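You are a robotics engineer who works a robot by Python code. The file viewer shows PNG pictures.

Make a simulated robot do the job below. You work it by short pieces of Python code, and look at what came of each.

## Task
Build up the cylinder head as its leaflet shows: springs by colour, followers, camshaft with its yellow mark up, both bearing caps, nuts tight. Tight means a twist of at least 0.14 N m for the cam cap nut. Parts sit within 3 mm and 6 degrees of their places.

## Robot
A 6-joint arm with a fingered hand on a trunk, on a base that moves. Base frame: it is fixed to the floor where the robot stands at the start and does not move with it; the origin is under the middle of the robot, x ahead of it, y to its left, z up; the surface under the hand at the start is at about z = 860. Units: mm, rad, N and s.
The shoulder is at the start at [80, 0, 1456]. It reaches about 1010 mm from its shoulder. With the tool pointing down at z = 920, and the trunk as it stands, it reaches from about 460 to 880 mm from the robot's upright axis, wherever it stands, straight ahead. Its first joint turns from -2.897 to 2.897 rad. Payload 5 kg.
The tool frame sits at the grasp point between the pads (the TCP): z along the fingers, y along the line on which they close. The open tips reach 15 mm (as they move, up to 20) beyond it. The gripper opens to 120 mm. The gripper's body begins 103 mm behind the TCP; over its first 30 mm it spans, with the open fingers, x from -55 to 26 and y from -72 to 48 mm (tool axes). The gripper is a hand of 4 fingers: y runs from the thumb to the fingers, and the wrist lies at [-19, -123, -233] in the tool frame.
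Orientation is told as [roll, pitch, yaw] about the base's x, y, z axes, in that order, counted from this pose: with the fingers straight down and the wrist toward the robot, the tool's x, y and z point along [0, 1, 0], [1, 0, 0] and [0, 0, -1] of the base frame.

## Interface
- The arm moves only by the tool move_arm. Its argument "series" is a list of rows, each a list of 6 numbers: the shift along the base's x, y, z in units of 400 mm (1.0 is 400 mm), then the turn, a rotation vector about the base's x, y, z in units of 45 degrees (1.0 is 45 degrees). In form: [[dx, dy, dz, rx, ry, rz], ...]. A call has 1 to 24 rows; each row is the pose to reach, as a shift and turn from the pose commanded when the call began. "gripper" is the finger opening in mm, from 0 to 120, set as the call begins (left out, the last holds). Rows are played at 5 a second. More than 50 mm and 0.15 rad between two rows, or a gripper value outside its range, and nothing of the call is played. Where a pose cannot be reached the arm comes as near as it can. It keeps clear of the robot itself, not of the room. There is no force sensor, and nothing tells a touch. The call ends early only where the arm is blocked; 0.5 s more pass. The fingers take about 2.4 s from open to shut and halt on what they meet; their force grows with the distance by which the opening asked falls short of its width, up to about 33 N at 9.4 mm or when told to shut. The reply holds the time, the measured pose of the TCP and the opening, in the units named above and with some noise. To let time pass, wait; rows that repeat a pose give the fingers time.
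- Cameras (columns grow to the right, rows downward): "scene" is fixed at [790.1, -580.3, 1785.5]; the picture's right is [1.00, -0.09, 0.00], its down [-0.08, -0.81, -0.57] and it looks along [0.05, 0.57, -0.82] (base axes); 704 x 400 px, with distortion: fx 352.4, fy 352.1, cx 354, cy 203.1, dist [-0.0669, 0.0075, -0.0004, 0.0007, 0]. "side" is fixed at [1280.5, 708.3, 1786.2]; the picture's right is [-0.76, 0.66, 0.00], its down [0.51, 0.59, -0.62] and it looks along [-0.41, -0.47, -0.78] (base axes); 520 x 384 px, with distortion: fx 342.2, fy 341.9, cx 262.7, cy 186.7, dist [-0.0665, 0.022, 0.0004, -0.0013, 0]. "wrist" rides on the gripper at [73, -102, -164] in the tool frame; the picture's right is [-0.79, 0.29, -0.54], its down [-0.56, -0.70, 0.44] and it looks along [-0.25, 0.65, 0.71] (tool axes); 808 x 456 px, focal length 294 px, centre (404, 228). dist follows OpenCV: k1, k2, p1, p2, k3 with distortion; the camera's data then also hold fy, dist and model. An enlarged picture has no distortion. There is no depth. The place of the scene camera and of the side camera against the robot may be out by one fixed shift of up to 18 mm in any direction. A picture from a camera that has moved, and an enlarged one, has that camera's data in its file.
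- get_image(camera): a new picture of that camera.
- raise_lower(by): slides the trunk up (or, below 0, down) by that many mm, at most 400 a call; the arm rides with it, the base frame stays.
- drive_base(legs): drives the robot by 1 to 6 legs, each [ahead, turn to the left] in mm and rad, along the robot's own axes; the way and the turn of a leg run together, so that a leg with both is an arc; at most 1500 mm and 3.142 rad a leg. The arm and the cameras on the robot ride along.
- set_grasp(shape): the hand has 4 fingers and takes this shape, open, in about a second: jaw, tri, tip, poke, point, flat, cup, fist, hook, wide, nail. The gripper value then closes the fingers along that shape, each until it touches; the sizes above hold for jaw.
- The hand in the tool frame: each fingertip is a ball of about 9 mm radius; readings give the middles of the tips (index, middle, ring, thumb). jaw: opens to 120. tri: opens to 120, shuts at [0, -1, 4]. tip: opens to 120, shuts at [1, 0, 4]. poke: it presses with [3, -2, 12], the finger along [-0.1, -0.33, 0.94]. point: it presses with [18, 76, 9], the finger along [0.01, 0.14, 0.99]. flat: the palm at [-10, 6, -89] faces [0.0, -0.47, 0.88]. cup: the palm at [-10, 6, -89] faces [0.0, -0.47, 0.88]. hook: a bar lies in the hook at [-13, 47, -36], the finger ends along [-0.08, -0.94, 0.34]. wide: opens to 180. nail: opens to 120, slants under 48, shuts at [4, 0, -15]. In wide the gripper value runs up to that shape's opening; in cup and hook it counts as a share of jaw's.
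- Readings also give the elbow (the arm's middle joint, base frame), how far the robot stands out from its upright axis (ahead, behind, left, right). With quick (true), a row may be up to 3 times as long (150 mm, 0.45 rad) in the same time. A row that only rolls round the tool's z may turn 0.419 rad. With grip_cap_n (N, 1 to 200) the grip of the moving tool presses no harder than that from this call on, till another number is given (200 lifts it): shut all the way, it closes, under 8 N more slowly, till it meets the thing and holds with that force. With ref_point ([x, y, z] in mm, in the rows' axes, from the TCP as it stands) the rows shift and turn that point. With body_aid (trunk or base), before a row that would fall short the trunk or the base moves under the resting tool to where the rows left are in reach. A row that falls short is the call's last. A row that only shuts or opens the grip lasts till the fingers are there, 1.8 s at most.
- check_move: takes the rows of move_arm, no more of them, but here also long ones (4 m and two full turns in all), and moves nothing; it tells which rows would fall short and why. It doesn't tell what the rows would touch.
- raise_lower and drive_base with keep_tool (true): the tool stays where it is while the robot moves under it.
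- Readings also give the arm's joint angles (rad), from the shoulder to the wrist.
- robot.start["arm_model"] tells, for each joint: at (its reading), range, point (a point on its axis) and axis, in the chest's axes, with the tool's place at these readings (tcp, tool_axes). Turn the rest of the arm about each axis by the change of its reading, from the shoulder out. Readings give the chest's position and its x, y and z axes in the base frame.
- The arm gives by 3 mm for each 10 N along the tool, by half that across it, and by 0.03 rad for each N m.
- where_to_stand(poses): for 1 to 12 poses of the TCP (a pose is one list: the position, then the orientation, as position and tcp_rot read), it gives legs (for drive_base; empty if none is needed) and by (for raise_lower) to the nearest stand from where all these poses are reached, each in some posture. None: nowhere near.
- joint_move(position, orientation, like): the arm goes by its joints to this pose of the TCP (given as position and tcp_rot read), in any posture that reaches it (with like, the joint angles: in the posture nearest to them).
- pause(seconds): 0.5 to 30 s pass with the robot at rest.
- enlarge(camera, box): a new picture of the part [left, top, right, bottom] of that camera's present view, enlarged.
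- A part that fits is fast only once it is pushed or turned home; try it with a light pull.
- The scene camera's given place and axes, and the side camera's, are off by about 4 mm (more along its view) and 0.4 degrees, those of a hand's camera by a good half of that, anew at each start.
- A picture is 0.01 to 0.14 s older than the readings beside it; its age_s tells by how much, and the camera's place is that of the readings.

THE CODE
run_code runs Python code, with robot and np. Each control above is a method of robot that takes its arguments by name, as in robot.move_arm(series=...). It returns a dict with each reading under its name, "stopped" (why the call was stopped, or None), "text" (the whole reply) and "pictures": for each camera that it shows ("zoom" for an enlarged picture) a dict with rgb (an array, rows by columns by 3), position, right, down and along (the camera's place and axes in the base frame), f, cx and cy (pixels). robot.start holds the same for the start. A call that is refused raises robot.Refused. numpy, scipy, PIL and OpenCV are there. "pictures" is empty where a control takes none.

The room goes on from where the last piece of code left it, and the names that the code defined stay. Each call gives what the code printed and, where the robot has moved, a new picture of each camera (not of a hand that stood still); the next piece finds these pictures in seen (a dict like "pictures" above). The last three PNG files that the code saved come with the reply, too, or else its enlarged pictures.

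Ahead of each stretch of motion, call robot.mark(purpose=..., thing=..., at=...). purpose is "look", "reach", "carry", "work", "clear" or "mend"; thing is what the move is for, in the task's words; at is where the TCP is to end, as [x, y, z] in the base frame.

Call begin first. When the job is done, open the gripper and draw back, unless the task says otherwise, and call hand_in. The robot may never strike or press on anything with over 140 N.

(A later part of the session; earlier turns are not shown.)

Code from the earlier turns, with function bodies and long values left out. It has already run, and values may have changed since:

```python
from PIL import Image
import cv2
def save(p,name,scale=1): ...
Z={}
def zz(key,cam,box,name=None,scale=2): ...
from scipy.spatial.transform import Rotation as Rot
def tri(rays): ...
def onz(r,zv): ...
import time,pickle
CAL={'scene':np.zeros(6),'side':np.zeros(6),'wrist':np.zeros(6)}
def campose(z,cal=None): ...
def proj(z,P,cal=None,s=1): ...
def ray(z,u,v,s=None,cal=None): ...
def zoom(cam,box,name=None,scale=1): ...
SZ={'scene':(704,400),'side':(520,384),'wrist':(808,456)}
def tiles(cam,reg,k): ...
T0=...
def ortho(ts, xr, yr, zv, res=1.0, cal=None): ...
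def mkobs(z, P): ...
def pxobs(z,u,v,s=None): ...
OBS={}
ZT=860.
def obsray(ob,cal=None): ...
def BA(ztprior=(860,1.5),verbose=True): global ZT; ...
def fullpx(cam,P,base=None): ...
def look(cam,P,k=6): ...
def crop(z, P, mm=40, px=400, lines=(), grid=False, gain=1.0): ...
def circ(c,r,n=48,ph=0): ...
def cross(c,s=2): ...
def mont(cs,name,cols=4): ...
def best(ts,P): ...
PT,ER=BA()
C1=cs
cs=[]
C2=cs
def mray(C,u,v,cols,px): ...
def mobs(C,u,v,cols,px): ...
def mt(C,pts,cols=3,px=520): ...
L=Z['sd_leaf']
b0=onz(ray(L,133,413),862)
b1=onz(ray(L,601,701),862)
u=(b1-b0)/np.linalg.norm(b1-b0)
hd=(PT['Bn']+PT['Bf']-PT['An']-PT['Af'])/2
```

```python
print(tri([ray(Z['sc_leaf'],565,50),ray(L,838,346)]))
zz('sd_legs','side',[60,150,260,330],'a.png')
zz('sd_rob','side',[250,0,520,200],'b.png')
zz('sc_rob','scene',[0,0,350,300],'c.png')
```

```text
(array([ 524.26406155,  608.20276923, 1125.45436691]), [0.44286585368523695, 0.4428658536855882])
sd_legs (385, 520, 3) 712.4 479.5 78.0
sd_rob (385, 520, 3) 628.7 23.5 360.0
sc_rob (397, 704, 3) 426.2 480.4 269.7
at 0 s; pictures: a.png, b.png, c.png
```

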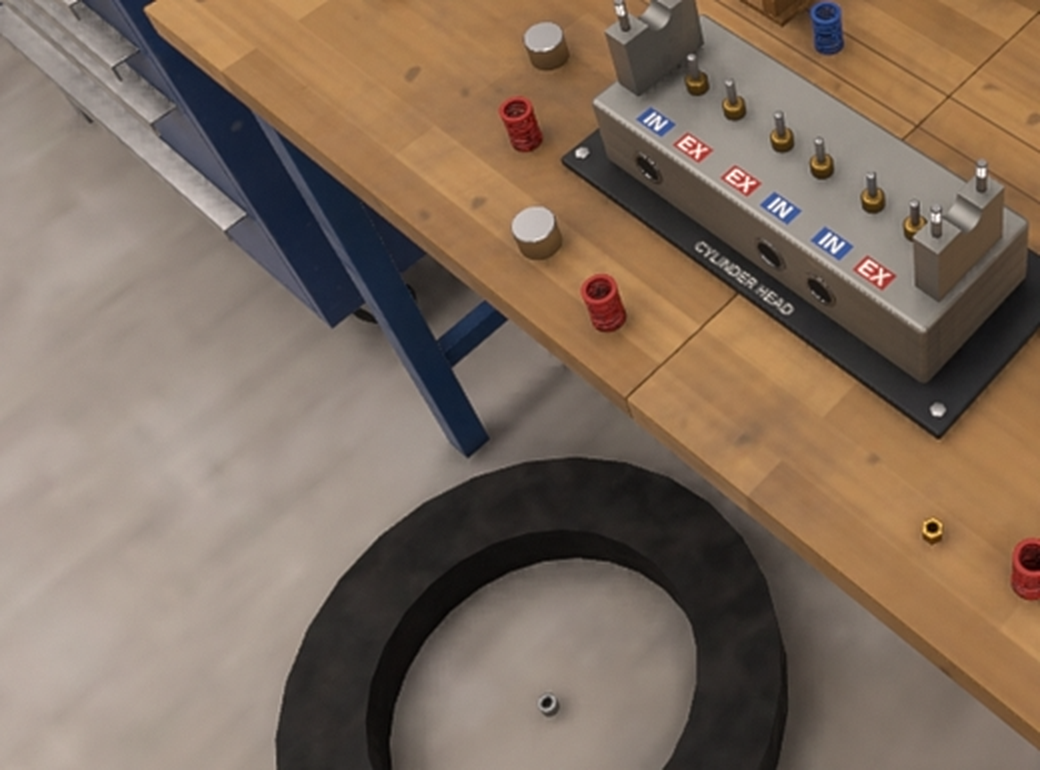

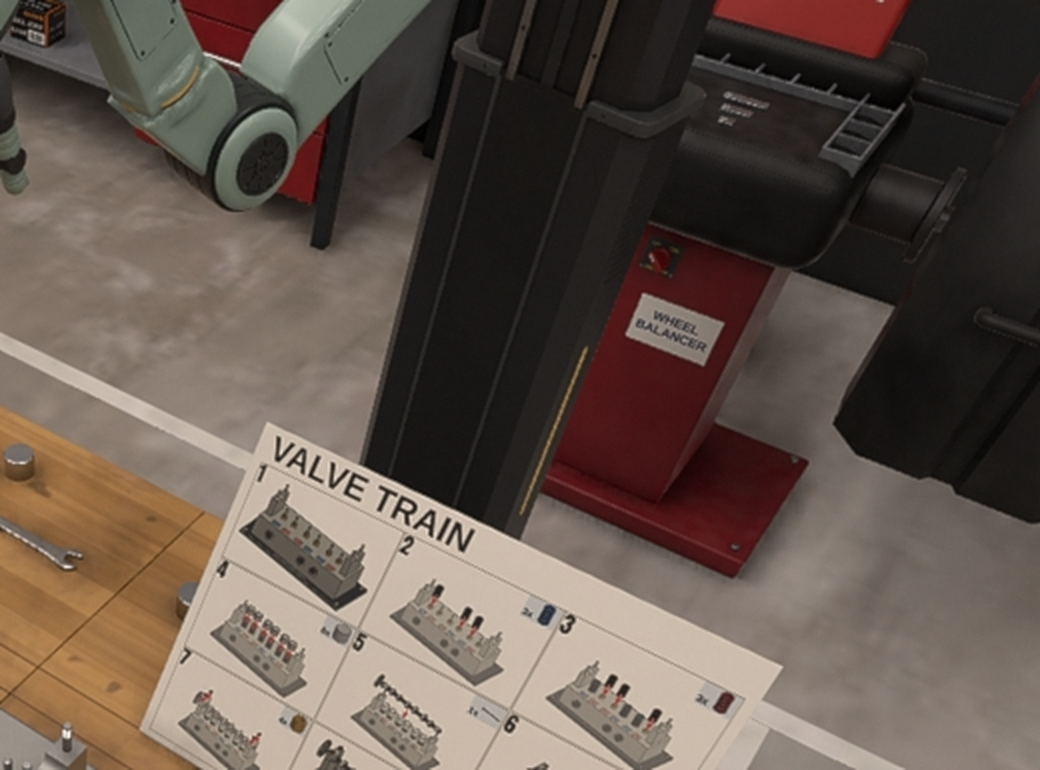

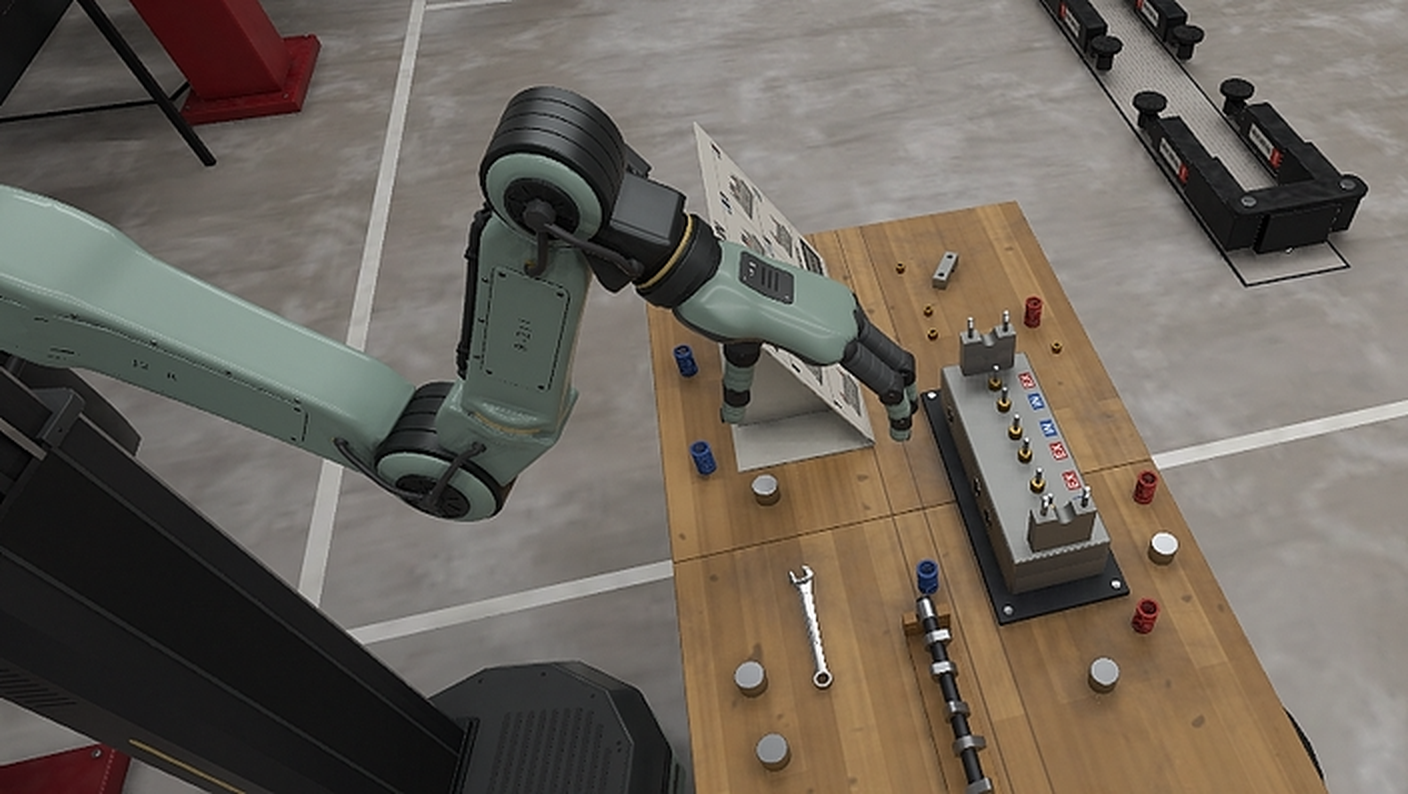

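```python
AM=robot.start['arm_model']
q0=np.array(AM['at']); AP=np.array(AM['point']); AX=np.array(AM['axis']); RNG=np.array(AM['range'])
for i in (0,1,3,4,5,6): AX[i]/=np.linalg.norm(AX[i])
TCP0=np.array(AM['tcp']); RT0=np.array([[0,1,0],[1,0,0],[0,0,-1.]])  # columns: tool axes in base
def Rz(a): c,s=np.cos(a),np.sin(a); return np.array([[c,-s,0],[s,c,0],[0,0,1.]])
def rod(a,t):
    K=np.array([[0,-a[2],a[1]],[a[2],0,-a[0]],[-a[1],a[0],0]]); return np.eye(3)+np.sin(t)*K+(1-np.cos(t))*K@K
def fk(q):
    R=np.eye(3); t=np.zeros(3); fr=[]
    for i in range(7):
        if i!=2:
            Ri=rod(AX[i],q[i]-q0[i]); t=R@(AP[i]-Ri@AP[i])+t; R=R@Ri
        fr.append((R,t))
    return fr
SH=AP[1]; EL=AP[3]; WR=AP[5]; WT=RT0.T@(WR-TCP0); L1=np.linalg.norm(EL-SH); L2=np.linalg.norm(WR-EL)
def elev(v): return np.arctan2(v[2],np.hypot(v[0],v[1]))
e1=elev(EL-SH); e2=elev(WR-EL)
def ik(p,R,base):  # base=(x,y,heading,chest z)
    Rb=Rz(base[2]); pc=Rb.T@(np.asarray(p,float)-[base[0],base[1],base[3]]); Rc=Rb.T@R
    w=pc+Rc@WT-SH; r=np.hypot(w[0],w[1]); D=np.linalg.norm(w)
    c=(D*D-L1*L1-L2*L2)/(2*L1*L2)
    if abs(c)>1: return None
    b=np.arccos(c); a1=np.arctan2(w[2],r)-np.arctan2(L2*np.sin(b),L1+L2*np.cos(b))
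    q=q0.copy(); q[0]=-np.arctan2(w[1],w[0]); q[1]=q0[1]+a1-e1; q[3]=q0[3]+b-(e2-e1)
    R3=fk(q)[3][0]; Rw=R3.T@Rc@RT0.T
    a7=Rw@AX[6]; f=AX[4]; q6=-np.arccos(np.clip(a7@f,-1,1))
    def ang(ax,u,v):
        u=u-ax*(ax@u); v=v-ax*(ax@v); return np.arctan2(ax@np.cross(u,v),u@v)
    R6=rod(AX[5],q6-q0[5]); d5=ang(f,R6@AX[6],a7); R7=(rod(f,d5)@R6).T@Rw
    d7=ang(AX[6],AX[5],R7@AX[5]); q[4]=q0[4]+d5; q[5]=q6; q[6]=q0[6]+d7
    return q
print(L1,L2,WT,ik([711.7,-66.4,1243.2],RT0,(0,0,0,1455.8)))
TH=np.radians(10.25); ES=np.array([np.cos(TH),np.sin(TH),0]); ELL=np.array([-np.sin(TH),np.cos(TH),0]); RTAB=Rz(TH)
def SL(p): return np.asarray(p,float)@RTAB
def XY(s,l,z=0): return RTAB@np.array([s,l,z],float)
def tR(yaw,pitch=0,roll=0):  # degrees; yaw in base frame; pitch>0 lifts the wrist (tool leans forward at its top)
    return Rz(np.radians(yaw))@rod([0,1,0],np.radians(pitch))@rod([1,0,0],np.radians(roll))@RT0
def boxd(P,c,h):
    d=np.abs(P-c)-h; return np.linalg.norm(np.maximum(d,0),axis=-1)+np.minimum(d.max(-1),0)
def leafd(Ps):  # wedge: convex prism in (s,z), extruded along l
    poly=np.array([[578,860],[769,860],[625,1127],[618,1125],[590,866]]); q=Ps[:,[0,2]]; dm=np.full(len(q),1e9); 
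    for i in range(len(poly)):
        a,b=poly[i],poly[(i+1)%len(poly)]; t=np.clip((q-a)@(b-a)/((b-a)@(b-a)),0,1); dm=np.minimum(dm,np.linalg.norm(q-a-t[:,None]*(b-a),axis=1))
    from matplotlib.path import Path
    dm[Path(poly).contains_points(q)]=0
    dl=np.maximum(np.abs(Ps[:,1]-293)-212,0); return np.hypot(dm,dl)
try: import matplotlib; print('mpl ok')
except Exception as e: print(e)
for n in PT:
    if n[0]!='K': print(n,np.round(SL(PT[n]),1))
for nm,c in dict(farleft=(55,281),farright=(1303,62)).items(): print(nm,SL([1300-c[1],850-c[0],860]))
print(SL([1300-700,850-1409,860]), SL(onz(ray(Z['sd_legs'],470,456),0)),SL(onz(ray(Z['sc_base'],718,330),200)),onz(ray(Z['sc_base'],330,360),300))
```

```text
408.9458888410544 342.1364932304065 [ -19.4 -123.  -233. ] [ 0.16702813  0.79289999  0.          1.84167002  0.11001703 -1.99325882 -0.08839907]
No module named 'matplotlib'
v1 [ 938.6 -150.3  980.6]
v2 [ 938.5 -110.2  979.9]
v3 [938.3 -60.5 980.5]
v4 [938.3 -20.  980.7]
v5 [938.4  29.8 980.7]
v6 [938.4  69.8 980.6]
An [ 914.6 -189.8 1033.2]
Af [ 962.8 -190.  1033.5]
Bn [ 914.6  110.  1033.4]
Bf [ 962.5  109.9 1033.4]
bolt_Bn [868.6 146.8 874. ]
bolt_An [ 868.6 -227.4  874. ]
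bolt_Af [1008.5 -227.3  873.4]
red1 [1098.1  -99.7  901. ]
red2 [1023.1 -282.   900.8]
fol1 [1085.4 -192.6  886.3]
fol2 [ 948.6 -339.2  885.7]
blue1 [ 785.1 -159.8  901.6]
fol3 [ 556.4 -236.5  886.9]
fol4 [ 568.5 -329.6  886.6]
fol5 [ 666.8 -491.1  886. ]
cap1a [ 942.9 -540.7  880.5]
cap1b [ 985.  -517.1  880.1]
ring [ 635.8 -254.9  869.6]
mark [ 773.  -557.6  935.2]
n1 [903.5 277.3 872.3]
n2 [910.2 333.2 872.4]
n3 [891.6 448.7 872.5]
n4 [1079.6  200.2  871.9]
red3 [1063.6  271.8  900.8]
cap2a [948.5 398.6 879.8]
cap2b [974.2 439.1 879.9]
blue2 [537.9 106.1 901. ]
blue3 [531.1 301.5 901. ]
fol6 [611.9  34.4 886. ]
farleft [1144.20258955  600.98788179  860.        ]
farright [1137.63395759 -666.06454533  860.        ]
[ 490.95397667 -656.84487727  860.        ] [1101.78834926 -612.99649493    0.        ] [324.79302422 -43.35956308 200.        ] [-35.35008809 -19.10045548 300.        ]
at 0 s; pictures: none, as the robot has not moved
```

```python
for x in (400,430,460,500,860,880,900):
    q=ik([x,0,920],RT0,(0,0,0,1455.8))
    if q is not None:
        R,t=fk(q)[1]; print(x,np.round(q,2),np.round(R@EL+t))
    else: print(x,None)
P0=np.array([711.7,-66.4,1243.2])
for x in (300,350,400,430,460,880,900,930):
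    r=robot.check_move(series=[list((np.array([x,0,920])-P0)/400)+[0,0,0]]); print(x,r['text'])
print(r.keys())
```

```text
400 [ 0.1  -0.43  0.    2.36  0.06 -1.29 -0.1 ] [ -53.   13. -386.]
430 [ 0.09 -0.34  0.    2.31  0.05 -1.32 -0.08] [ -21.    9. -396.]
460 [ 0.08 -0.26  0.    2.25  0.05 -1.34 -0.07] [  11.    5. -403.]
500 [ 0.07 -0.16  0.    2.16  0.04 -1.35 -0.06] [  52.    2. -408.]
860 [ 0.03  0.8   0.    0.75  0.02 -0.9  -0.04] [ 398.   -9. -256.]
880 [ 0.03  0.91  0.    0.52  0.02 -0.79 -0.04] [ 426.  -10. -218.]
900 None
300 would fall short: row 1 (row 1: joint 5 at its end (1 is at the shoulder); short by 468.0 mm and 0.0 rad; no clear posture reaches the last pose from here; it does with the base 100.0 mm ahead and 0.0 to the left; it does with the tool turned by [0.367, -0.367, 0.0] rad about the base axes; with body_aid the robot looks for a place from which the rows are in reach)
fingertips at the last pose, as now bent (base frame): [[368.0, 8.0, 916.0], [369.0, -14.0, 915.0], [369.0, -36.0, 920.0], [231.0, 0.0, 918.0]]
350 would fall short: row 1 (row 1: the arm would meet the robot's body; short by 98.0 mm and 0.0 rad; no clear posture reaches the last pose from here; it does with the base -100.0 mm ahead and 0.0 to the left; it does with the tool turned by [0.0, 0.524, 0.0] rad about the base axes; with body_aid the robot looks for a place from which the rows are in reach)
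fingertips at the last pose, as now bent (base frame): [[418.0, 8.0, 916.0], [419.0, -14.0, 915.0], [419.0, -36.0, 920.0], [281.0, 0.0, 918.0]]
400 would fall short: row 1 (row 1: the arm would meet the robot's body; short by 51.0 mm and 0.0 rad; no clear posture reaches the last pose from here; it does with the base -100.0 mm ahead and 0.0 to the left; it does with the tool turned by [0.0, 0.262, 0.0] rad about the base axes; with body_aid the robot looks for a place from which the rows are in reach)
fingertips at the last pose, as now bent (base frame): [[468.0, 8.0, 916.0], [469.0, -14.0, 915.0], [469.0, -36.0, 920.0], [331.0, 0.0, 918.0]]
430 would fall short: row 1 (row 1: the arm would meet the robot's body; short by 21.0 mm and 0.0 rad; the last pose is in reach with the trunk moved by -50.0 mm; with body_aid the robot looks for a place from which the rows are in reach)
fingertips at the last pose, as now bent (base frame): [[498.0, 8.0, 916.0], [499.0, -14.0, 915.0], [499.0, -36.0, 920.0], [361.0, 0.0, 918.0]]
460 every row is in reach
fingertips at the last pose, as now bent (base frame): [[528.0, 8.0, 916.0], [529.0, -14.0, 915.0], [529.0, -36.0, 920.0], [391.0, 0.0, 918.0]]
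880 every row is in reach
fingertips at the last pose, as now bent (base frame): [[948.0, 8.0, 916.0], [949.0, -14.0, 915.0], [949.0, -36.0, 920.0], [811.0, 0.0, 918.0]]
900 would fall short: row 1 (row 1: the arm is stretched; short by 12.0 mm and 0.0 rad; the last pose is in reach with the trunk moved by -50.0 mm; with body_aid the robot looks for a place from which the rows are in reach)
fingertips at the last pose, as now bent (base frame): [[968.0, 8.0, 916.0], [969.0, -14.0, 915.0], [969.0, -36.0, 920.0], [831.0, 0.0, 918.0]]
930 would fall short: row 1 (row 1: the arm is stretched; short by 45.0 mm and 0.0 rad; the last pose is in reach with the trunk moved by -150.0 mm; with body_aid the robot looks for a place from which the rows are in reach)
fingertips at the last pose, as now bent (base frame): [[998.0, 8.0, 916.0], [999.0, -14.0, 915.0], [999.0, -36.0, 920.0], [861.0, 0.0, 918.0]]
dict_keys(['stopped', 'text', 'would fall short', 'fingertips at the last pose, as now bent (base frame)', 'pictures'])
at 0 s; pictures: scene, wrist, side
```

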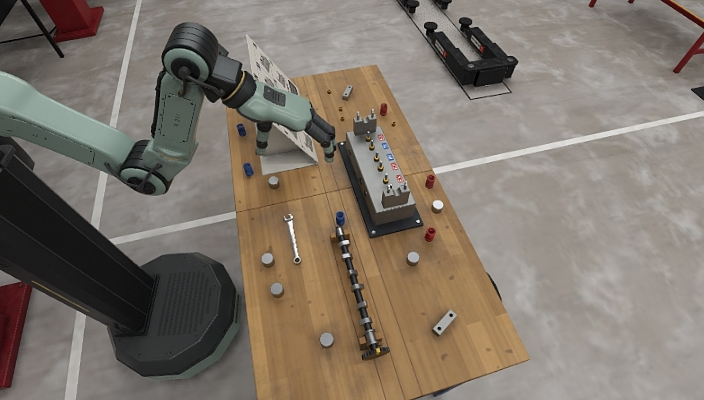

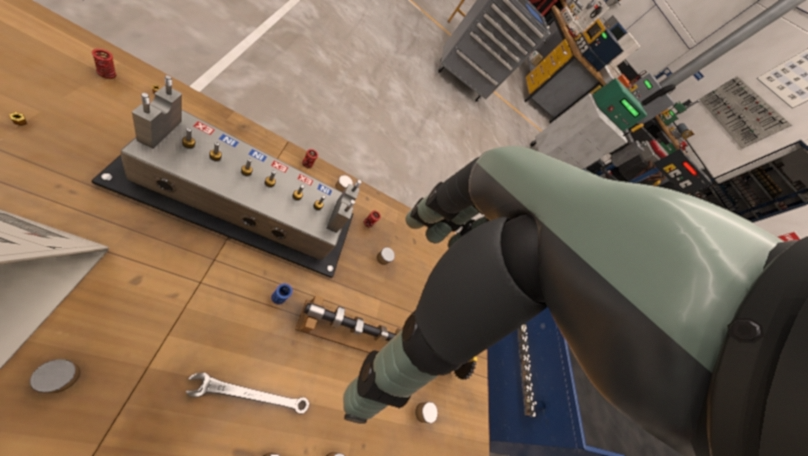

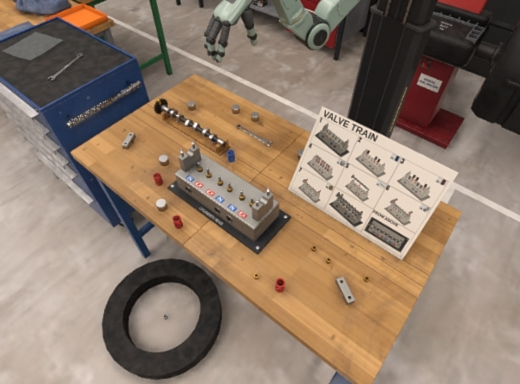

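```python
POLY=np.array([[578,860],[769,860],[626,1127],[619,1125],[588,866.]])
def leafd(Ps):
    q=Ps[:,[0,2]]; dm=np.full(len(q),1e9); ins=np.ones(len(q),bool)
    for i in range(len(POLY)):
        a,b=POLY[i],POLY[(i+1)%len(POLY)]; t=np.clip((q-a)@(b-a)/((b-a)@(b-a)),0,1); dm=np.minimum(dm,np.linalg.norm(q-a-t[:,None]*(b-a),axis=1))
        ins&=((b-a)[0]*(q-a)[:,1]-(b-a)[1]*(q-a)[:,0])>=0
    dm[ins]=0
    return np.hypot(dm,np.maximum(np.abs(Ps[:,1]-293)-212,0))
def envd(Ps):
    d=np.minimum(boxd(Ps,np.array([813,-32,840]),np.array([330,635,20])),boxd(Ps,np.array([938.5,-40,903]),np.array([56,170,43])))
    d=np.minimum(d,boxd(Ps,np.array([938.5,-40,990]),np.array([37,190,50])))
    return d
# hand spheres in the tool frame (x,y,z,r)
HS=np.array([[-19,-123,-233,52],[-19,-93,-193,48],[-19,-63,-153,42],[-15,-30,-120,42],[-15,5,-98,40],[-15,25,-80,32],[73,-102,-164,28],[40,-102,-164,28]],float)
def armpts(q,base):
    fr=fk(q); Rb=Rz(base[2]); o=np.array([base[0],base[1],base[3]])
    R,t=fr[1]; e=R@EL+t; R,t=fr[3]; w=R@WR+t; f0=R@(WR-AX[4]*290)+t
    P=np.vstack([np.linspace(SH,e,10),np.linspace(f0,w,9)]); r=np.r_[np.full(9,55),62,np.full(9,50)]
    return P@Rb.T+o,r,e
def feas(p,R,base,full=False):
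    q=ik(p,R,base)
    if q is None: return None
    m=np.minimum(q-RNG[:,0],RNG[:,1]-q); m[2]=1; m[3]-=0.3
    P,r,e=armpts(q,base)
    if m.min()<0.02 or e[0]<12: return None
    H=np.asarray(p)+HS[:,:3]@R.T
    Ps=SL(P); c1=min((leafd(Ps)-r).min(),(leafd(SL(H))-HS[:,3]).min()); c2=(envd(Ps)-r).min()
    return (min(c1,c2),q,c1,c2) if full else min(c1,c2)
def B(s,l,h,z): p=XY(s,l); return (p[0],p[1],np.radians(h)+TH,z)
TG=dict(n1=(903.5,277,875),n2=(910,333,875),n3=(891.6,448.7,875),n4=(1079.6,200,875),red3=(1063.6,272,890),cap2=(961,419,877))
t=time.time()
for s,l,h in [(300,-100,0),(380,-100,0),(380,-200,20),(400,-100,30),(400,0,20),(380,100,0),(380,300,0),(300,300,0)]:
    out=[]
    for n,tg in TG.items():
        bst=(-999,)
        for z in (1160,1260,1360,1460,1510,1555):
            for yaw in range(-90,121,30):
                c=feas(XY(*tg),tR(yaw+10.25),B(s,l,h,z))
                if c is not None and c>bst[0]: bst=(round(c),z,yaw)
        out.append((n,bst))
    print((s,l,h),out)
print(time.time()-t)
```

```text
(300, -100, 0) [('n1', (18, 1555, 90)), ('n2', (41, 1510, 90)), ('n3', (9, 1510, 30)), ('n4', (25, 1460, 0)), ('red3', (42, 1460, 30)), ('cap2', (3, 1460, 30))]
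(380, -100, 0) [('n1', (51, 1555, -60)), ('n2', (53, 1510, 120)), ('n3', (50, 1510, 90)), ('n4', (50, 1510, -30)), ('red3', (72, 1555, 0)), ('cap2', (70, 1460, 90))]
(380, -200, 20) [('n1', (31, 1555, 60)), ('n2', (35, 1510, 90)), ('n3', (-2, 1460, 60)), ('n4', (50, 1460, -30)), ('red3', (44, 1510, 30)), ('cap2', (54, 1360, 90))]
(400, -100, 30) [('n1', (40, 1510, -90)), ('n2', (58, 1555, 120)), ('n3', (59, 1460, 120)), ('n4', (64, 1360, -90)), ('red3', (102, 1555, -30)), ('cap2', (82, 1510, 90))]
(400, 0, 20) [('n1', (19, 1555, 120)), ('n2', (73, 1555, -90)), ('n3', (94, 1555, 120)), ('n4', (96, 1555, -60)), ('red3', (62, 1510, -60)), ('cap2', (69, 1460, 120))]
(380, 100, 0) [('n1', (14, 1555, 120)), ('n2', (33, 1555, 120)), ('n3', (57, 1555, 120)), ('n4', (76, 1460, -90)), ('red3', (86, 1460, -90)), ('cap2', (96, 1510, 120))]
(380, 300, 0) [('n1', (21, 1555, 120)), ('n2', (19, 1555, 120)), ('n3', (0, 1555, 120)), ('n4', (148, 1555, -90)), ('red3', (102, 1555, -90)), ('cap2', (91, 1555, 120))]
(300, 300, 0) [('n1', (25, 1510, 120)), ('n2', (40, 1510, 120)), ('n3', (62, 1555, 120)), ('n4', (63, 1510, -60)), ('red3', (91, 1555, -60)), ('cap2', (85, 1555, 90))]
3.249997854232788
at 0 s; pictures: none, as the robot has not moved
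```

```python
TG2=dict(blue1=(785,-160,890),blue2=(538,106,890),blue3=(531,301.5,890),red1=(1098,-100,890),red2=(1023,-282,890),fol1=(1085,-193,880),fol2=(949,-339,880),fol3=(556,-236.5,880),fol4=(568,-330,880),fol5=(667,-491,880),fol6=(612,34,880),cam=(773,-410,905),cap1=(964,-529,877),v1=(938.5,-150,975),v5=(938.5,30,975),v6=(938.5,70,975),Bn=(914.5,110,1035))
def table(TG,base,yaws=range(-120,121,30)):
    print('       '+''.join('%5d'%y for y in yaws))
    for n,tg in TG.items():
        cs=[feas(XY(*tg),tR(y+10.25),base) for y in yaws]
        print('%-7s'%n+''.join('    .' if c is None else '%5d'%c for c in cs))
for b in [(130,-25,-10,1456),(130,-25,-10,1540),(250,-45,-10,1540),(390,-70,-10,1540)]:
    print(b); table({**TG2,**(TG if b[0]>200 else {})},B(*b))
```

```text
(130, -25, -10, 1456)
        -120  -90  -60  -30    0   30   60   90  120
blue1     59   68   89  112  140  158  137   88    .
blue2      .    .   30   15    .    .    4    9    .
blue3      .    .    .   22   12    8   11   15  -42
red1       .    .    .    .    .    .    .    .    .
red2       .    .    .    .    .    .    .    .    .
fol1       .    .    .    .    .    .    .    .    .
fol2       .    .    .    .    .    .    .    .    .
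fol3       .  158  168  200  201  189  174    .    .
fol4     155  168  183  193  193  185  178    .    .
fol5     196  170  168  177  191  202    .    .    .
fol6       .    .  -14    9   23   21   16    3    .
cam       93  136  174  176  193  227    .    .    .
cap1       .    .    .    .    .    .    .    .    .
v1         .    .   85  115  138  128    .    .    .
v5         .    .   10    3   40   80  115    .    .
v6         .    .   20  -11   16   55   94    .    .
Bn         .    .   30    8   10   39   70    .    .
(130, -25, -10, 1540)
        -120  -90  -60  -30    0   30   60   90  120
blue1     59   69   90  112  140  179  137    .    .
blue2      .    .   30   15    .    .    4    9  -11
blue3      .    .   37   22   12    8   11   15  -42
red1       .    .    .    .    .    .    .    .    .
red2       .    .    .    .    .    .    .    .    .
fol1       .    .    .    .    .    .    .    .    .
fol2       .    .    .    .    .    .    .    .    .
fol3     150  158  168  200  207  204  201  202    .
fol4     199  198  201  204  205  203  202  202  202
fol5     199  202  202  202  202    .    .    .    .
fol6       .  -28  -14    9   23   21   16    3   -9
cam        .  136  193  227  227    .    .    .    .
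cap1       .    .    .    .    .    .    .    .    .
v1         .    .  117  130  138  128    .    .    .
v5         .    .    .   41   62  103    .    .    .
v6         .    .    .   38   44   82    .    .    .
Bn         .    .   89   54   51   72  110    .    .
(250, -45, -10, 1540)
        -120  -90  -60  -30    0   30   60   90  120
blue1     59   75   93  112  140  179  137   88   45
blue2      .    .   30   15    5    .    .    .  -11
blue3      .    .    .   22   12    8   11   15  -42
red1       .    .    .    .    .    .    .    .    .
red2       .    .    .   33   59    .    .    .    .
fol1       .    .    .    .    .    .    .    .    .
fol2       .    .   30   69  115    .    .    .    .
fol3     150    .    .    .    .  204  198    .    .
fol4     194    .    .  204  205  201  199    .    .
fol5     199  198  196  200  202  202    .    .    .
fol6       .    .  -14    .    .    .    .    3   -9
cam       93  136  193  204  214  227  227    .    .
cap1       .    .    .    .    .    .    .    .    .
v1       118   85   90  119  138  128  122  123    .
v5         .   39    7   19   52   87  109  118    .
v6         .   52    2    1   30   64   90  116    .
Bn       135   50   15   11   26   51   73   90  131
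n1         .    .    .   -6  -39  -39  -13    .    .
n2         .    .    .    .  -11  -20   20    .    .
n3         .    .    .    .    .    .    .    .    .
n4         .    .    .    .    .    .    .    .    .
red3       .    .    .    .    .    .    .    .    .
cap2       .    .    .    .    .    .    .    .    .
(390, -70, -10, 1540)
        -120  -90  -60  -30    0   30   60   90  120
blue1      .   86    .    .    .  169  137   88    .
blue2      .    .    .    .    5    1    4    .    .
blue3      .    .    .    .   12    8   11   15  -42
red1       .   64   37   33   33   35   50    .    .
red2      54   35   32   33   54   82  105    .    .
fol1       .   44   26   23   23   32   64    .    .
fol2      25   23   30   69  115  140  146    .    .
fol3       .    .    .   55   62   95    .    .    .
fol4       .    .  121   82  108  148    .    .    .
fol5     169  159  156  179  194  202  202  202    .
fol6       .    .    .    9   23    .    .    .    .
cam       93  136  160  160  181  202  221    .    .
cap1       .  104  135  182  199    .    .    .    .
v1         .   93  102  124  138  128  114  101    .
v5         .    .   22   39   69   99  112   98    .
v6         .    .    4   20   49   81  100   96   96
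Bn         .    .    .    6   37   64   83   84    .
n1         .    .    3  -45  -48  -28    0   18   24
n2         .    .    .  -17  -48  -45  -15   18   57
n3         .    .    .    .    6  -21   -7   63    .
n4         .    .    .   54   24   18   31    .    .
red3       .    .    .    .   41   41   42    .    .
cap2       .    .    .    .   48   14   47    .    .
at 0 s; pictures: none, as the robot has not moved
```

```python
from scipy.spatial.transform import Slerp
LOG=[]; LAST=dict(robot.start)
w0=dict(robot.start['pictures']['wrist']); w0['cam']='wrist'
_o,_R=campose(w0,{'wrist':np.zeros(6)})
MR=RT0.T@_R; MP=RT0.T@(_o-np.array([711.7,-66.6,1243.6]))   # camera mount in tool frame (first estimate)
def camnow():
    p=dict(robot.get_image(camera='wrist')['pictures']['wrist']); p['cam']='wrist'; return p
def toolof(z):
    o,R=campose(z,{'wrist':np.zeros(6)}); Rt=R@MR.T; return o-Rt@MP,Rt
def pose(): return toolof(camnow())
def basenow():
    c=np.array(LAST['chest position']); a=np.array(LAST['chest axes'])[0]; return (c[0],c[1],np.arctan2(a[1],a[0]),c[2])
def rec(r,show=True):
    global LAST
    if 'position' in r:
        LAST=r; z=camnow(); p,R=toolof(z); LOG.append(dict(r={k:v for k,v in r.items() if k!='pictures'},cam={k:v for k,v in z.items() if k!='rgb'}))
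        if show: print('t %.1f'%r['time'],'SL',np.round(SL(p),1),'rot',np.round(ypr(R),2),'w',r['gripper_width'],'read-cam',np.round(np.array(r['position'])-p,1),'STOP '+str(r['stopped']) if r['stopped'] else '')
    else: print(r['text'])
    return r
def ypr(R):  # table yaw, pitch, roll in degrees
    return Rot.from_matrix(RTAB.T@R@RT0.T).as_euler('ZYX',degrees=True)
def TR(yaw,pitch=0,roll=0): return tR(yaw+np.degrees(TH),pitch,roll)
def path(wps,start=None,vp=44,vr=0.135,blend=60,end=1.0):
    st=pose() if start is None else start
    W=[st]+list(wps); P=np.array([w[0] for w in W]); Rs=Rot.from_matrix([w[1] for w in W]); n=len(W)
    sl=Slerp(np.arange(n),Rs); seg=np.linalg.norm(np.diff(P,axis=0),axis=1)
    lin=lambda u: np.stack([np.interp(u,np.arange(n),P[:,k]) for k in range(3)],-1)
    U=np.linspace(0,n-1,200*(n-1)+1); Q=lin(U)
    for i in range(1,n-1):
        b=W[i][2] if len(W[i])>2 else blend
        a=min(b/max(seg[i-1],1e-6),.5); c=min(b/max(seg[i],1e-6),.5)
        if b<=0: continue
        m=(U>=i-a)&(U<=i+c); uu=U[m]; t=np.where(uu<i,(uu-(i-a))/a*.5,.5+(uu-i)/c*.5)[:,None]
        Q[m]=(1-t)**2*lin(i-a)+2*t*(1-t)*P[i]+t**2*lin(i+c)
    RR=sl(U); dp=np.linalg.norm(np.diff(Q,axis=0),axis=1); dr=(RR[1:]*RR[:-1].inv()).magnitude()
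    vv=np.array([ (W[min(int(u)+1,n-1)][3] if len(W[min(int(u)+1,n-1)])>3 else vp) for u in (U[:-1]+1e-9)])
    ds=np.maximum(dp/vp,dr/vr)+1e-9; S=np.r_[0,np.cumsum(ds)]; Sm=(S[1:]+S[:-1])/2
    v=np.minimum(1,np.where(dp/vp>0.3*dr/vr,vv/vp*ds/np.maximum(dp/vp,1e-9),1))
    acc=0.45; v=np.minimum(v,np.sqrt(2*acc*Sm)+.05); v=np.minimum(v,np.sqrt(2*acc*end*(S[-1]-Sm))+.03)
    for k in range(1,len(v)): v[k]=min(v[k],np.sqrt(v[k-1]**2+2*acc*ds[k]))
    for k in range(len(v)-2,-1,-1): v[k]=min(v[k],np.sqrt(v[k+1]**2+2*acc*ds[k]))
    T=np.r_[0,np.cumsum(ds/v)]; N=max(1,int(np.ceil(T[-1]-1e-6))); ts=np.arange(1,N+1)*T[-1]/N
    us=np.clip(np.interp(ts,T,U),0,n-1); Qs=np.stack([np.interp(us,U,Q[:,k]) for k in range(3)],-1)
    return st,[(Qs[i],sl(us[i]).as_matrix()) for i in range(N)]
def rows(st,ps): return [list(map(float,np.r_[(p-st[0])/400,Rot.from_matrix(R@st[1].T).as_rotvec()/(np.pi/4)])) for p,R in ps]
def review(ps,base=None,v=False):
    base=basenow() if base is None else base; out=[]; qs=[]
    for p,R in ps:
        f=feas(p,R,base,True); out.append(None if f is None else int(f[0]))
        if f is not None: qs.append(f[1])
        if v: print(np.round(SL(p)),np.round(ypr(R)),None if f is None else (np.round(f[1],2),int(f[2]),int(f[3])))
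    print(len(ps),'rows clear',out,'max dq',np.round(np.abs(np.diff(qs,axis=0)).max(0),2) if len(qs)>1 else '')
    return out
def play(st,ps,grip=None,cap=None,check=True,**kw):
    if check:
        c=robot.check_move(series=rows(st,ps[:24]))
        if 'every row is in reach' not in c['text']: raise RuntimeError(c['text'])
    nch=int(np.ceil(len(ps)/24)); per=int(np.ceil(len(ps)/nch))
    for k in range(nch):
        ch=ps[k*per:(k+1)*per]; a=dict(series=rows(st,ch),**kw)
        if k==0 and grip is not None: a['gripper']=float(grip)
        if k==0 and cap is not None: a['grip_cap_n']=float(cap)
        r=rec(robot.move_arm(**a),show=(k==nch-1))
        if r['stopped']: print('STOPPED',r['stopped']); return r
        st=ch[-1]
    return r
def go(wps,grip=None,cap=None,**kw):
    st,ps=path(wps,**kw); return play(st,ps,grip,cap)
def W(s,l,z,yaw=0,b=60,v=44,pitch=0,roll=0): return (XY(s,l,z),TR(yaw,pitch,roll),b,v)
def mark(purpose,thing,at): robot.mark(purpose=purpose,thing=thing,at=[float(x) for x in at])
for x in (90,110,130):
    b=(x,0,0,1456); print(x); table({k:TG2[k] for k in ['blue1','blue2','blue3','v1','v5']},b,range(-60,61,15))
```

```text
90
         -60  -45  -30  -15    0   15   30   45   60
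blue1     88  110  112  120  140  168  177  159  137
blue2     30   23   15    9    5    2    1    1    4
blue3      .   29   22   16   12    9    8    8   11
v1       102  105  120  139  138  134  128    .    .
v5         .   24   18   27   46   66   88  117    .
110
         -60  -45  -30  -15    0   15   30   45   60
blue1     88  110  112  120  140  162  168  159  137
blue2     30   23   15    9    5    .    1    1    4
blue3      .   29   22   16   12    9    8    8   11
v1        91  100  117  136  138  134  128    .    .
v5        34    9    9   23   42   62   83  103    .
130
         -60  -45  -30  -15    0   15   30   45   60
blue1     89  110  112  120  140  156  159  159  137
blue2     30   23   15    9    .    .    .    .    4
blue3      .   29   22   16   12    9    8    8   11
v1        85   97  115  134  138  134  128  123    .
v5        12   -1    3   20   40   60   80   96  117
at 0 s; pictures: none, as the robot has not moved
```

```python
mark('reach','blue spring',XY(785,-160,890))
r=rec(robot.set_grasp(shape='tip')); print(r['fingertips'])
r=rec(robot.drive_base(legs=[[100,0]])); print(r['text'])
c=pose()[0]+[0,0,50]
mont([crop(look(cam,c,3),c,130,700) for cam in ['scene','side']],'a.png')
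```

```text
t 0.9 SL [ 688.3 -192.1 1243.8] rot [-10.28  -0.02  -0.01] w 116.3 read-cam [ 0.8 -0.6  0.6] 
[[0.4, 64.3, 4.4], [-12.0, -3.7, -49.3], [-32.8, -7.8, -62.9], [0.8, -70.3, 2.4]]
t 2.5 SL [ 789.3 -210.9 1241.6] rot [-10.33   0.23  -0.05] w 116.3 read-cam [-0.1 -0.   1.3] 
time: 2.5
position: [814.1, -67.1, 1242.9]
tcp_rot: [0.0, 0.003, -0.002]
gripper_width: 116.3
shape: tip
fingertips: [[0.4, 64.3, 4.4], [-12.5, -4.0, -56.7], [-33.2, -9.9, -64.7], [0.8, -70.3, 2.4]]
joint angles: [0.168, 0.792, 0.0, 1.841, 0.11, -1.993, -0.089]
elbow: [495.2, -51.5, 1195.7]
trunk travel left (down, up): [-735.0, 105.0]
robot x, y, heading: [99.7, -2.1, -0.002]
stands out: [790.0, 296.0, 338.0, 338.0]
chest position: [103.4, -0.2, 1455.6]
chest axes: [[1.0, -0.0012, -0.0015], [0.0012, 1.0, 0.0], [0.0015, 0.0, 1.0]]
at 3 s; pictures: scene, wrist, side, a.png
```

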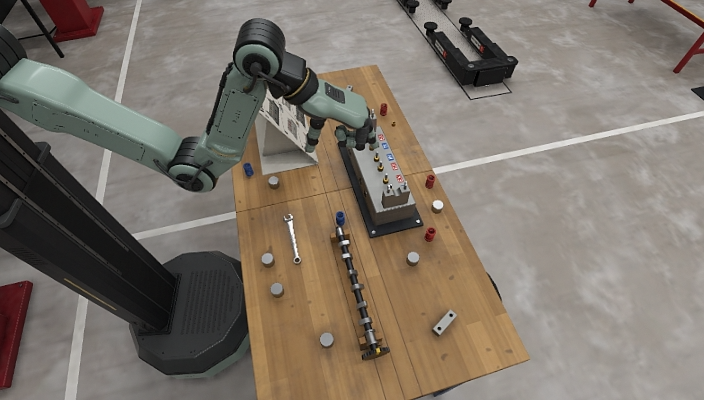

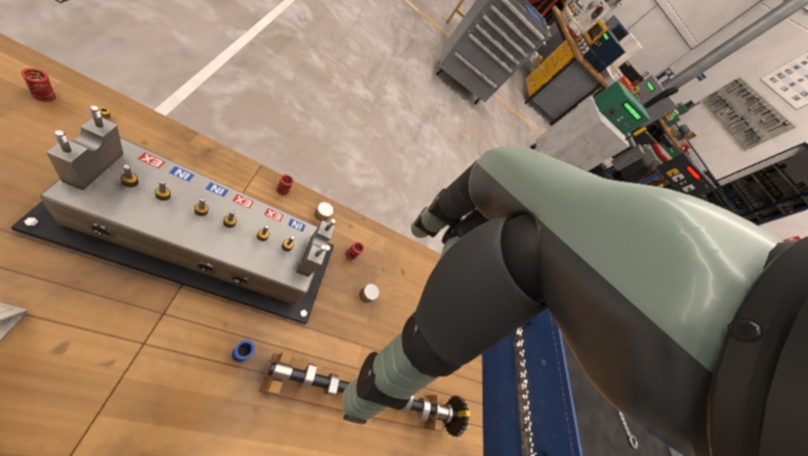

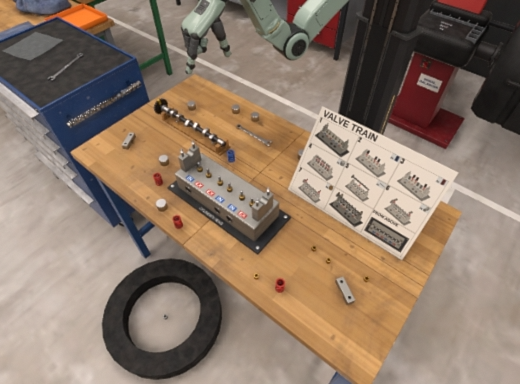

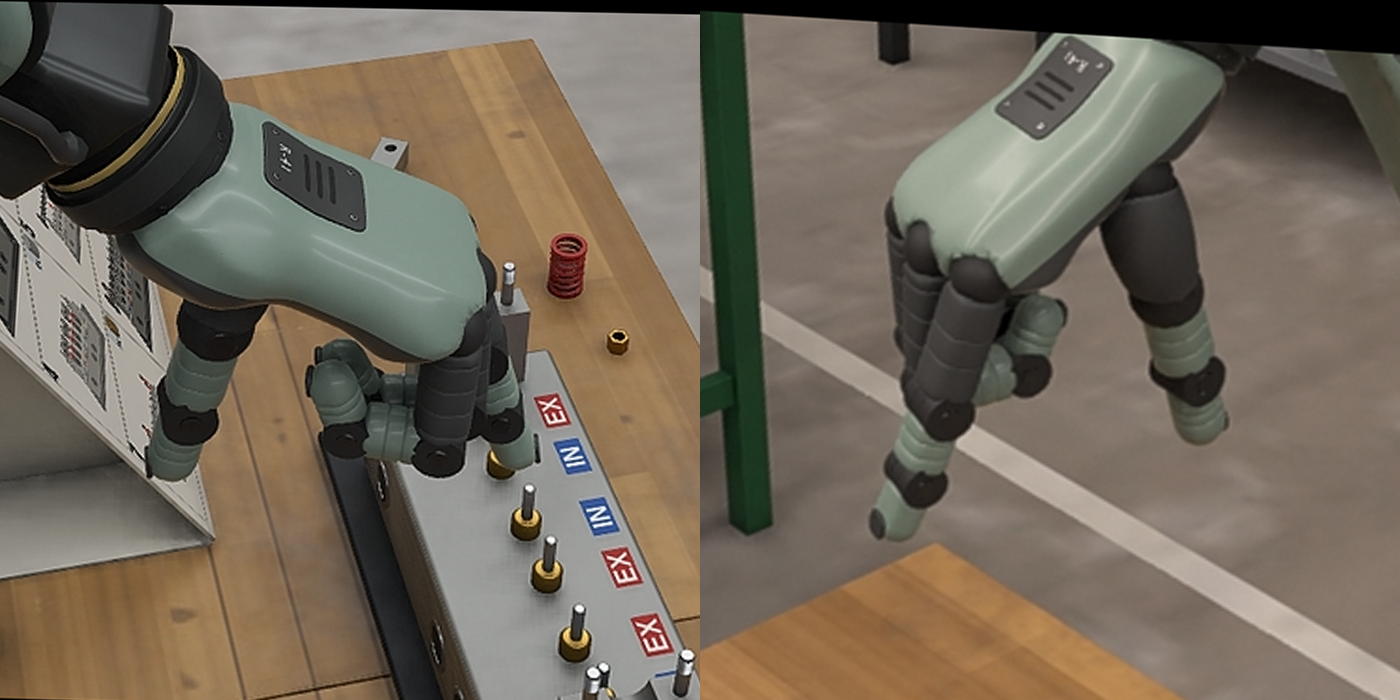

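```python
p,R=pose(); c=p+[0,0,50]
CH=[crop(look(cam,c,3),c,130,700) for cam in ['scene','side']]
def ontoolx(r,x):
    o,d=r; o=R.T@(o-p); d=R.T@d; return o+d*(x-o[0])/d[0]
print('ring PIP',ontoolx(CH[0]['ray'](437,458),-45),'DIP',ontoolx(CH[0]['ray'](343,440),-45))
print('index PIP',ontoolx(CH[1]['ray'](250,418),15),'DIP',ontoolx(CH[1]['ray'](228,487),12),'mid DIP',ontoolx(CH[1]['ray'](335,378),-3))
# automatic matching on the bench top
def tablemask(xr,yr,res,cams):
    xs=np.arange(xr[1],xr[0],-res); ys=np.arange(yr[1],yr[0],-res); Yg,Xg=np.meshgrid(ys,xs)
    S=SL(np.stack([Xg,Yg,0*Xg],-1)); return (S[...,0]>495)&(S[...,0]<1132)&(S[...,1]>-655)&(S[...,1]<590)
def wood(im):
    im=im.astype(np.float32); r,g,b=im[...,0],im[...,1],im[...,2]
    return (r>70)&(g>0.55*r)&(g<0.86*r)&(b<0.68*r)&(b>0.2*r)
def hp(im):
    g=np.log(im.astype(np.float32).mean(-1)+5); return cv2.GaussianBlur(g,(0,0),1.2)-cv2.GaussianBlur(g,(0,0),7)
XR,YR=(400,1300),(-600,850)
def match(A,Bm,ctr,h=22,sr=6):
    r,c=ctr
    if min(r,c)<h+sr or r+h+sr>=A[0].shape[0] or c+h+sr>=A[0].shape[1]: return None
    if A[1][r-h:r+h,c-h:c+h].mean()<0.995 or Bm[1][r-h-2:r+h+2,c-h-2:c+h+2].mean()<0.995: return None
    res=cv2.matchTemplate(Bm[0][r-h-sr:r+h+sr,c-h-sr:c+h+sr],A[0][r-h:r+h,c-h:c+h],cv2.TM_CCOEFF_NORMED)
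    i,j=np.unravel_index(res.argmax(),res.shape)
    if res[i,j]<0.75 or min(i,j)<1 or max(i,j)>2*sr-1: return None
    gx=(res[i,j+1]-res[i,j-1])/2; gy=(res[i+1,j]-res[i-1,j])/2
    H=np.array([[res[i+1,j]+res[i-1,j]-2*res[i,j],(res[i+1,j+1]+res[i-1,j-1]-res[i+1,j-1]-res[i-1,j+1])/4],[0,res[i,j+1]+res[i,j-1]-2*res[i,j]]]); H[1,0]=H[0,1]
    if np.linalg.eigvalsh(-H).min()<0.018: return None
    d=-np.linalg.solve(H,[gy,gx]); return np.array([i-sr+d[0],j-sr+d[1]])
def prep(ts):
    im=ortho(ts,XR,YR,ZT); m=cv2.medianBlur(wood(im).astype(np.uint8),5)>0
    return hp(im),m&tablemask(XR,YR,1,None),im
REF={c:prep(T0[c]) for c in ['scene','side']}; REFCAL={k:v.copy() for k,v in CAL.items()}; REFZ=ZT
def gridP(rc,z): return np.array([XR[1]-rc[0],YR[1]-rc[1],z])
def refobs(c,rc):
    z=T0[c][0]; o,Rm=campose(z,REFCAL); d=Rm.T@(gridP(rc,REFZ)-o); return (z,d/np.linalg.norm(d))
GRID=[(r,c) for r in range(40,880,22) for c in range(40,1420,22)]; FE={}
for k in [k for k in OBS if k[0]=='K']: del OBS[k]
for rc in GRID:
    d=match(REF['scene'],REF['side'],rc)
    if d is not None:
        FE[rc]={'scene':rc,'side':rc+d}; OBS['T%d_%d'%rc]=dict(obs=[refobs('scene',rc),refobs('side',rc+d)],plane=True,sig=0.6)
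print(len(FE))
def addview(ts):
    Wp=prep(ts); ds=[]
    for rc in FE:
        d=match(REF['scene'],Wp,rc)
        if d is not None: OBS['T%d_%d'%rc]['obs'].append(mkobs(ts[0],gridP(rc+d,ZT))); ds.append(d)
    print('matched',len(ds),np.round(np.mean(ds,0),2) if ds else '',np.round(np.std(ds,0),2) if ds else '')
addview(T0['wrist'])
T1=tiles('wrist',[0,50,540,456],3); addview(T1)
PT2,ER=BA()
```

```text
ring PIP [-45.          28.88161768 -37.50713882] DIP [-45.          -4.93218251 -48.31316228]
index PIP [ 15.          50.86615305 -43.50227139] DIP [ 12.          59.0213629  -15.47815988] mid DIP [ -3.           4.59761277 -38.08723822]
174
matched 29 [-0.07  0.31] [0.21 0.67]
matched 42 [ 1.98 -0.04] [0.45 0.62]
scene [ -6.29   5.71 -23.25] [-0.27  -0.185  0.197] sd [2.02 1.95 1.51] [0.018 0.049 0.068]
side [-12.34 -12.64 -17.4 ] [0.033 0.104 0.043] sd [2.16 2.07 1.57] [0.028 0.025 0.069]
wrist [-1.25  0.84  1.55] [-0.011 -0.188 -0.058] sd [1.47 1.51 1.4 ] [0.083 0.068 0.065]
zt 862.52 +- 1.16 rms 0.27 n 498
at 3 s; pictures: 110_zoom.png, 111_zoom.png, 112_zoom.png
```

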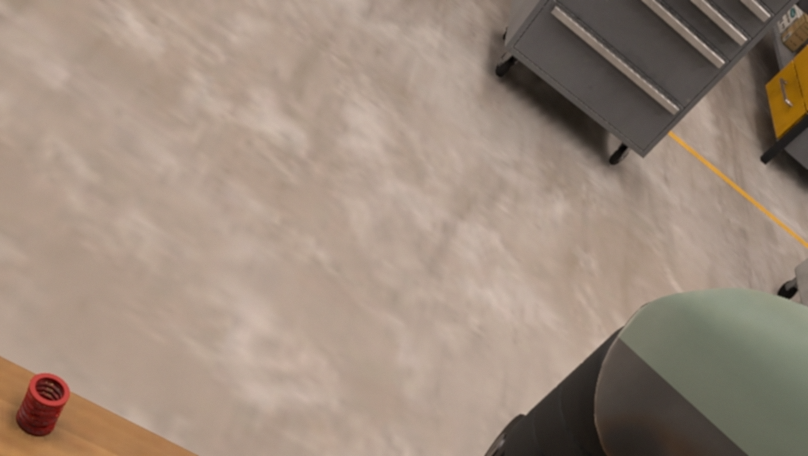

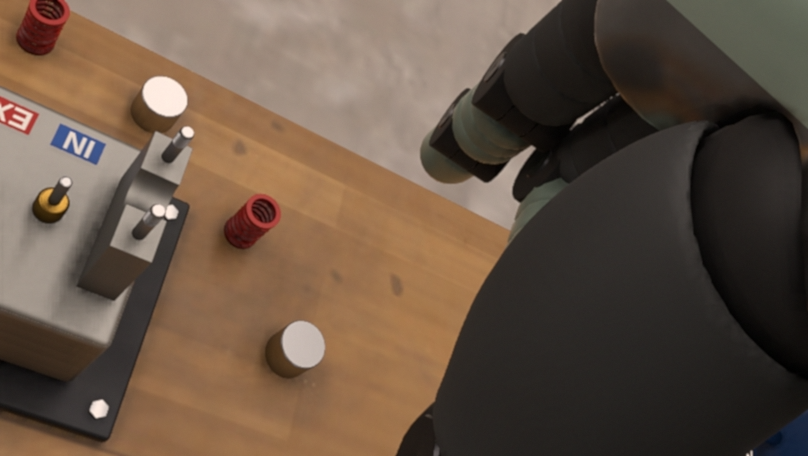

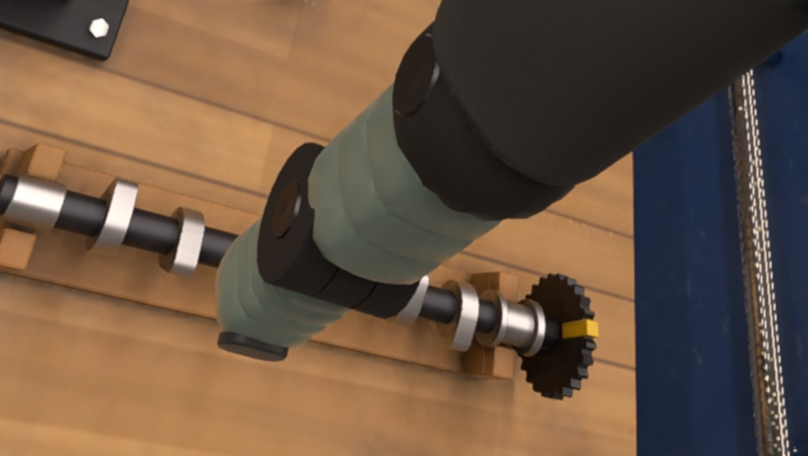

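```python
for z in [seen['wrist'],T1[0],T1[-1],camnow(),LOG[-1]['cam'],LOG[0]['cam'],T0['wrist'][0]]:
    z=dict(z); z['cam']='wrist'; p_,R_=toolof(z); print(z['position'],z['along'],z['age_s'],np.round(p_,1),np.round(ypr(R_),2))
Image.fromarray(np.zeros((8,8,3),np.uint8)).save('a.png')
```

```text
[ 712.4    5.6 1406.1] [ 0.6506 -0.2525 -0.7163] 0.031 [ 814.2  -67.1 1241.6] [-10.33   0.23  -0.05]
[ 712.4    5.6 1406.1] [ 0.6506 -0.2525 -0.7163] 0.031 [ 814.2  -67.1 1241.6] [-10.33   0.23  -0.05]
[ 712.4    5.6 1406.1] [ 0.6506 -0.2525 -0.7163] 0.031 [ 814.2  -67.1 1241.6] [-10.33   0.23  -0.05]
[ 712.4    5.6 1406.1] [ 0.6506 -0.2525 -0.7163] 0.031 [ 814.2  -67.1 1241.6] [-10.33   0.23  -0.05]
[ 712.4    5.6 1406.1] [ 0.6506 -0.2525 -0.7163] 0.031 [ 814.2  -67.1 1241.6] [-10.33   0.23  -0.05]
[ 608.9    5.9 1407.8] [ 0.654  -0.2514 -0.7135] 0.022 [ 711.5  -66.6 1243.8] [-10.28  -0.02  -0.01]
[ 609.1    5.8 1407.7] [ 0.6538 -0.251  -0.7138] 0.022 [ 711.7  -66.6 1243.6] [-10.25   0.     0.  ]
at 3 s; pictures: a.png
```

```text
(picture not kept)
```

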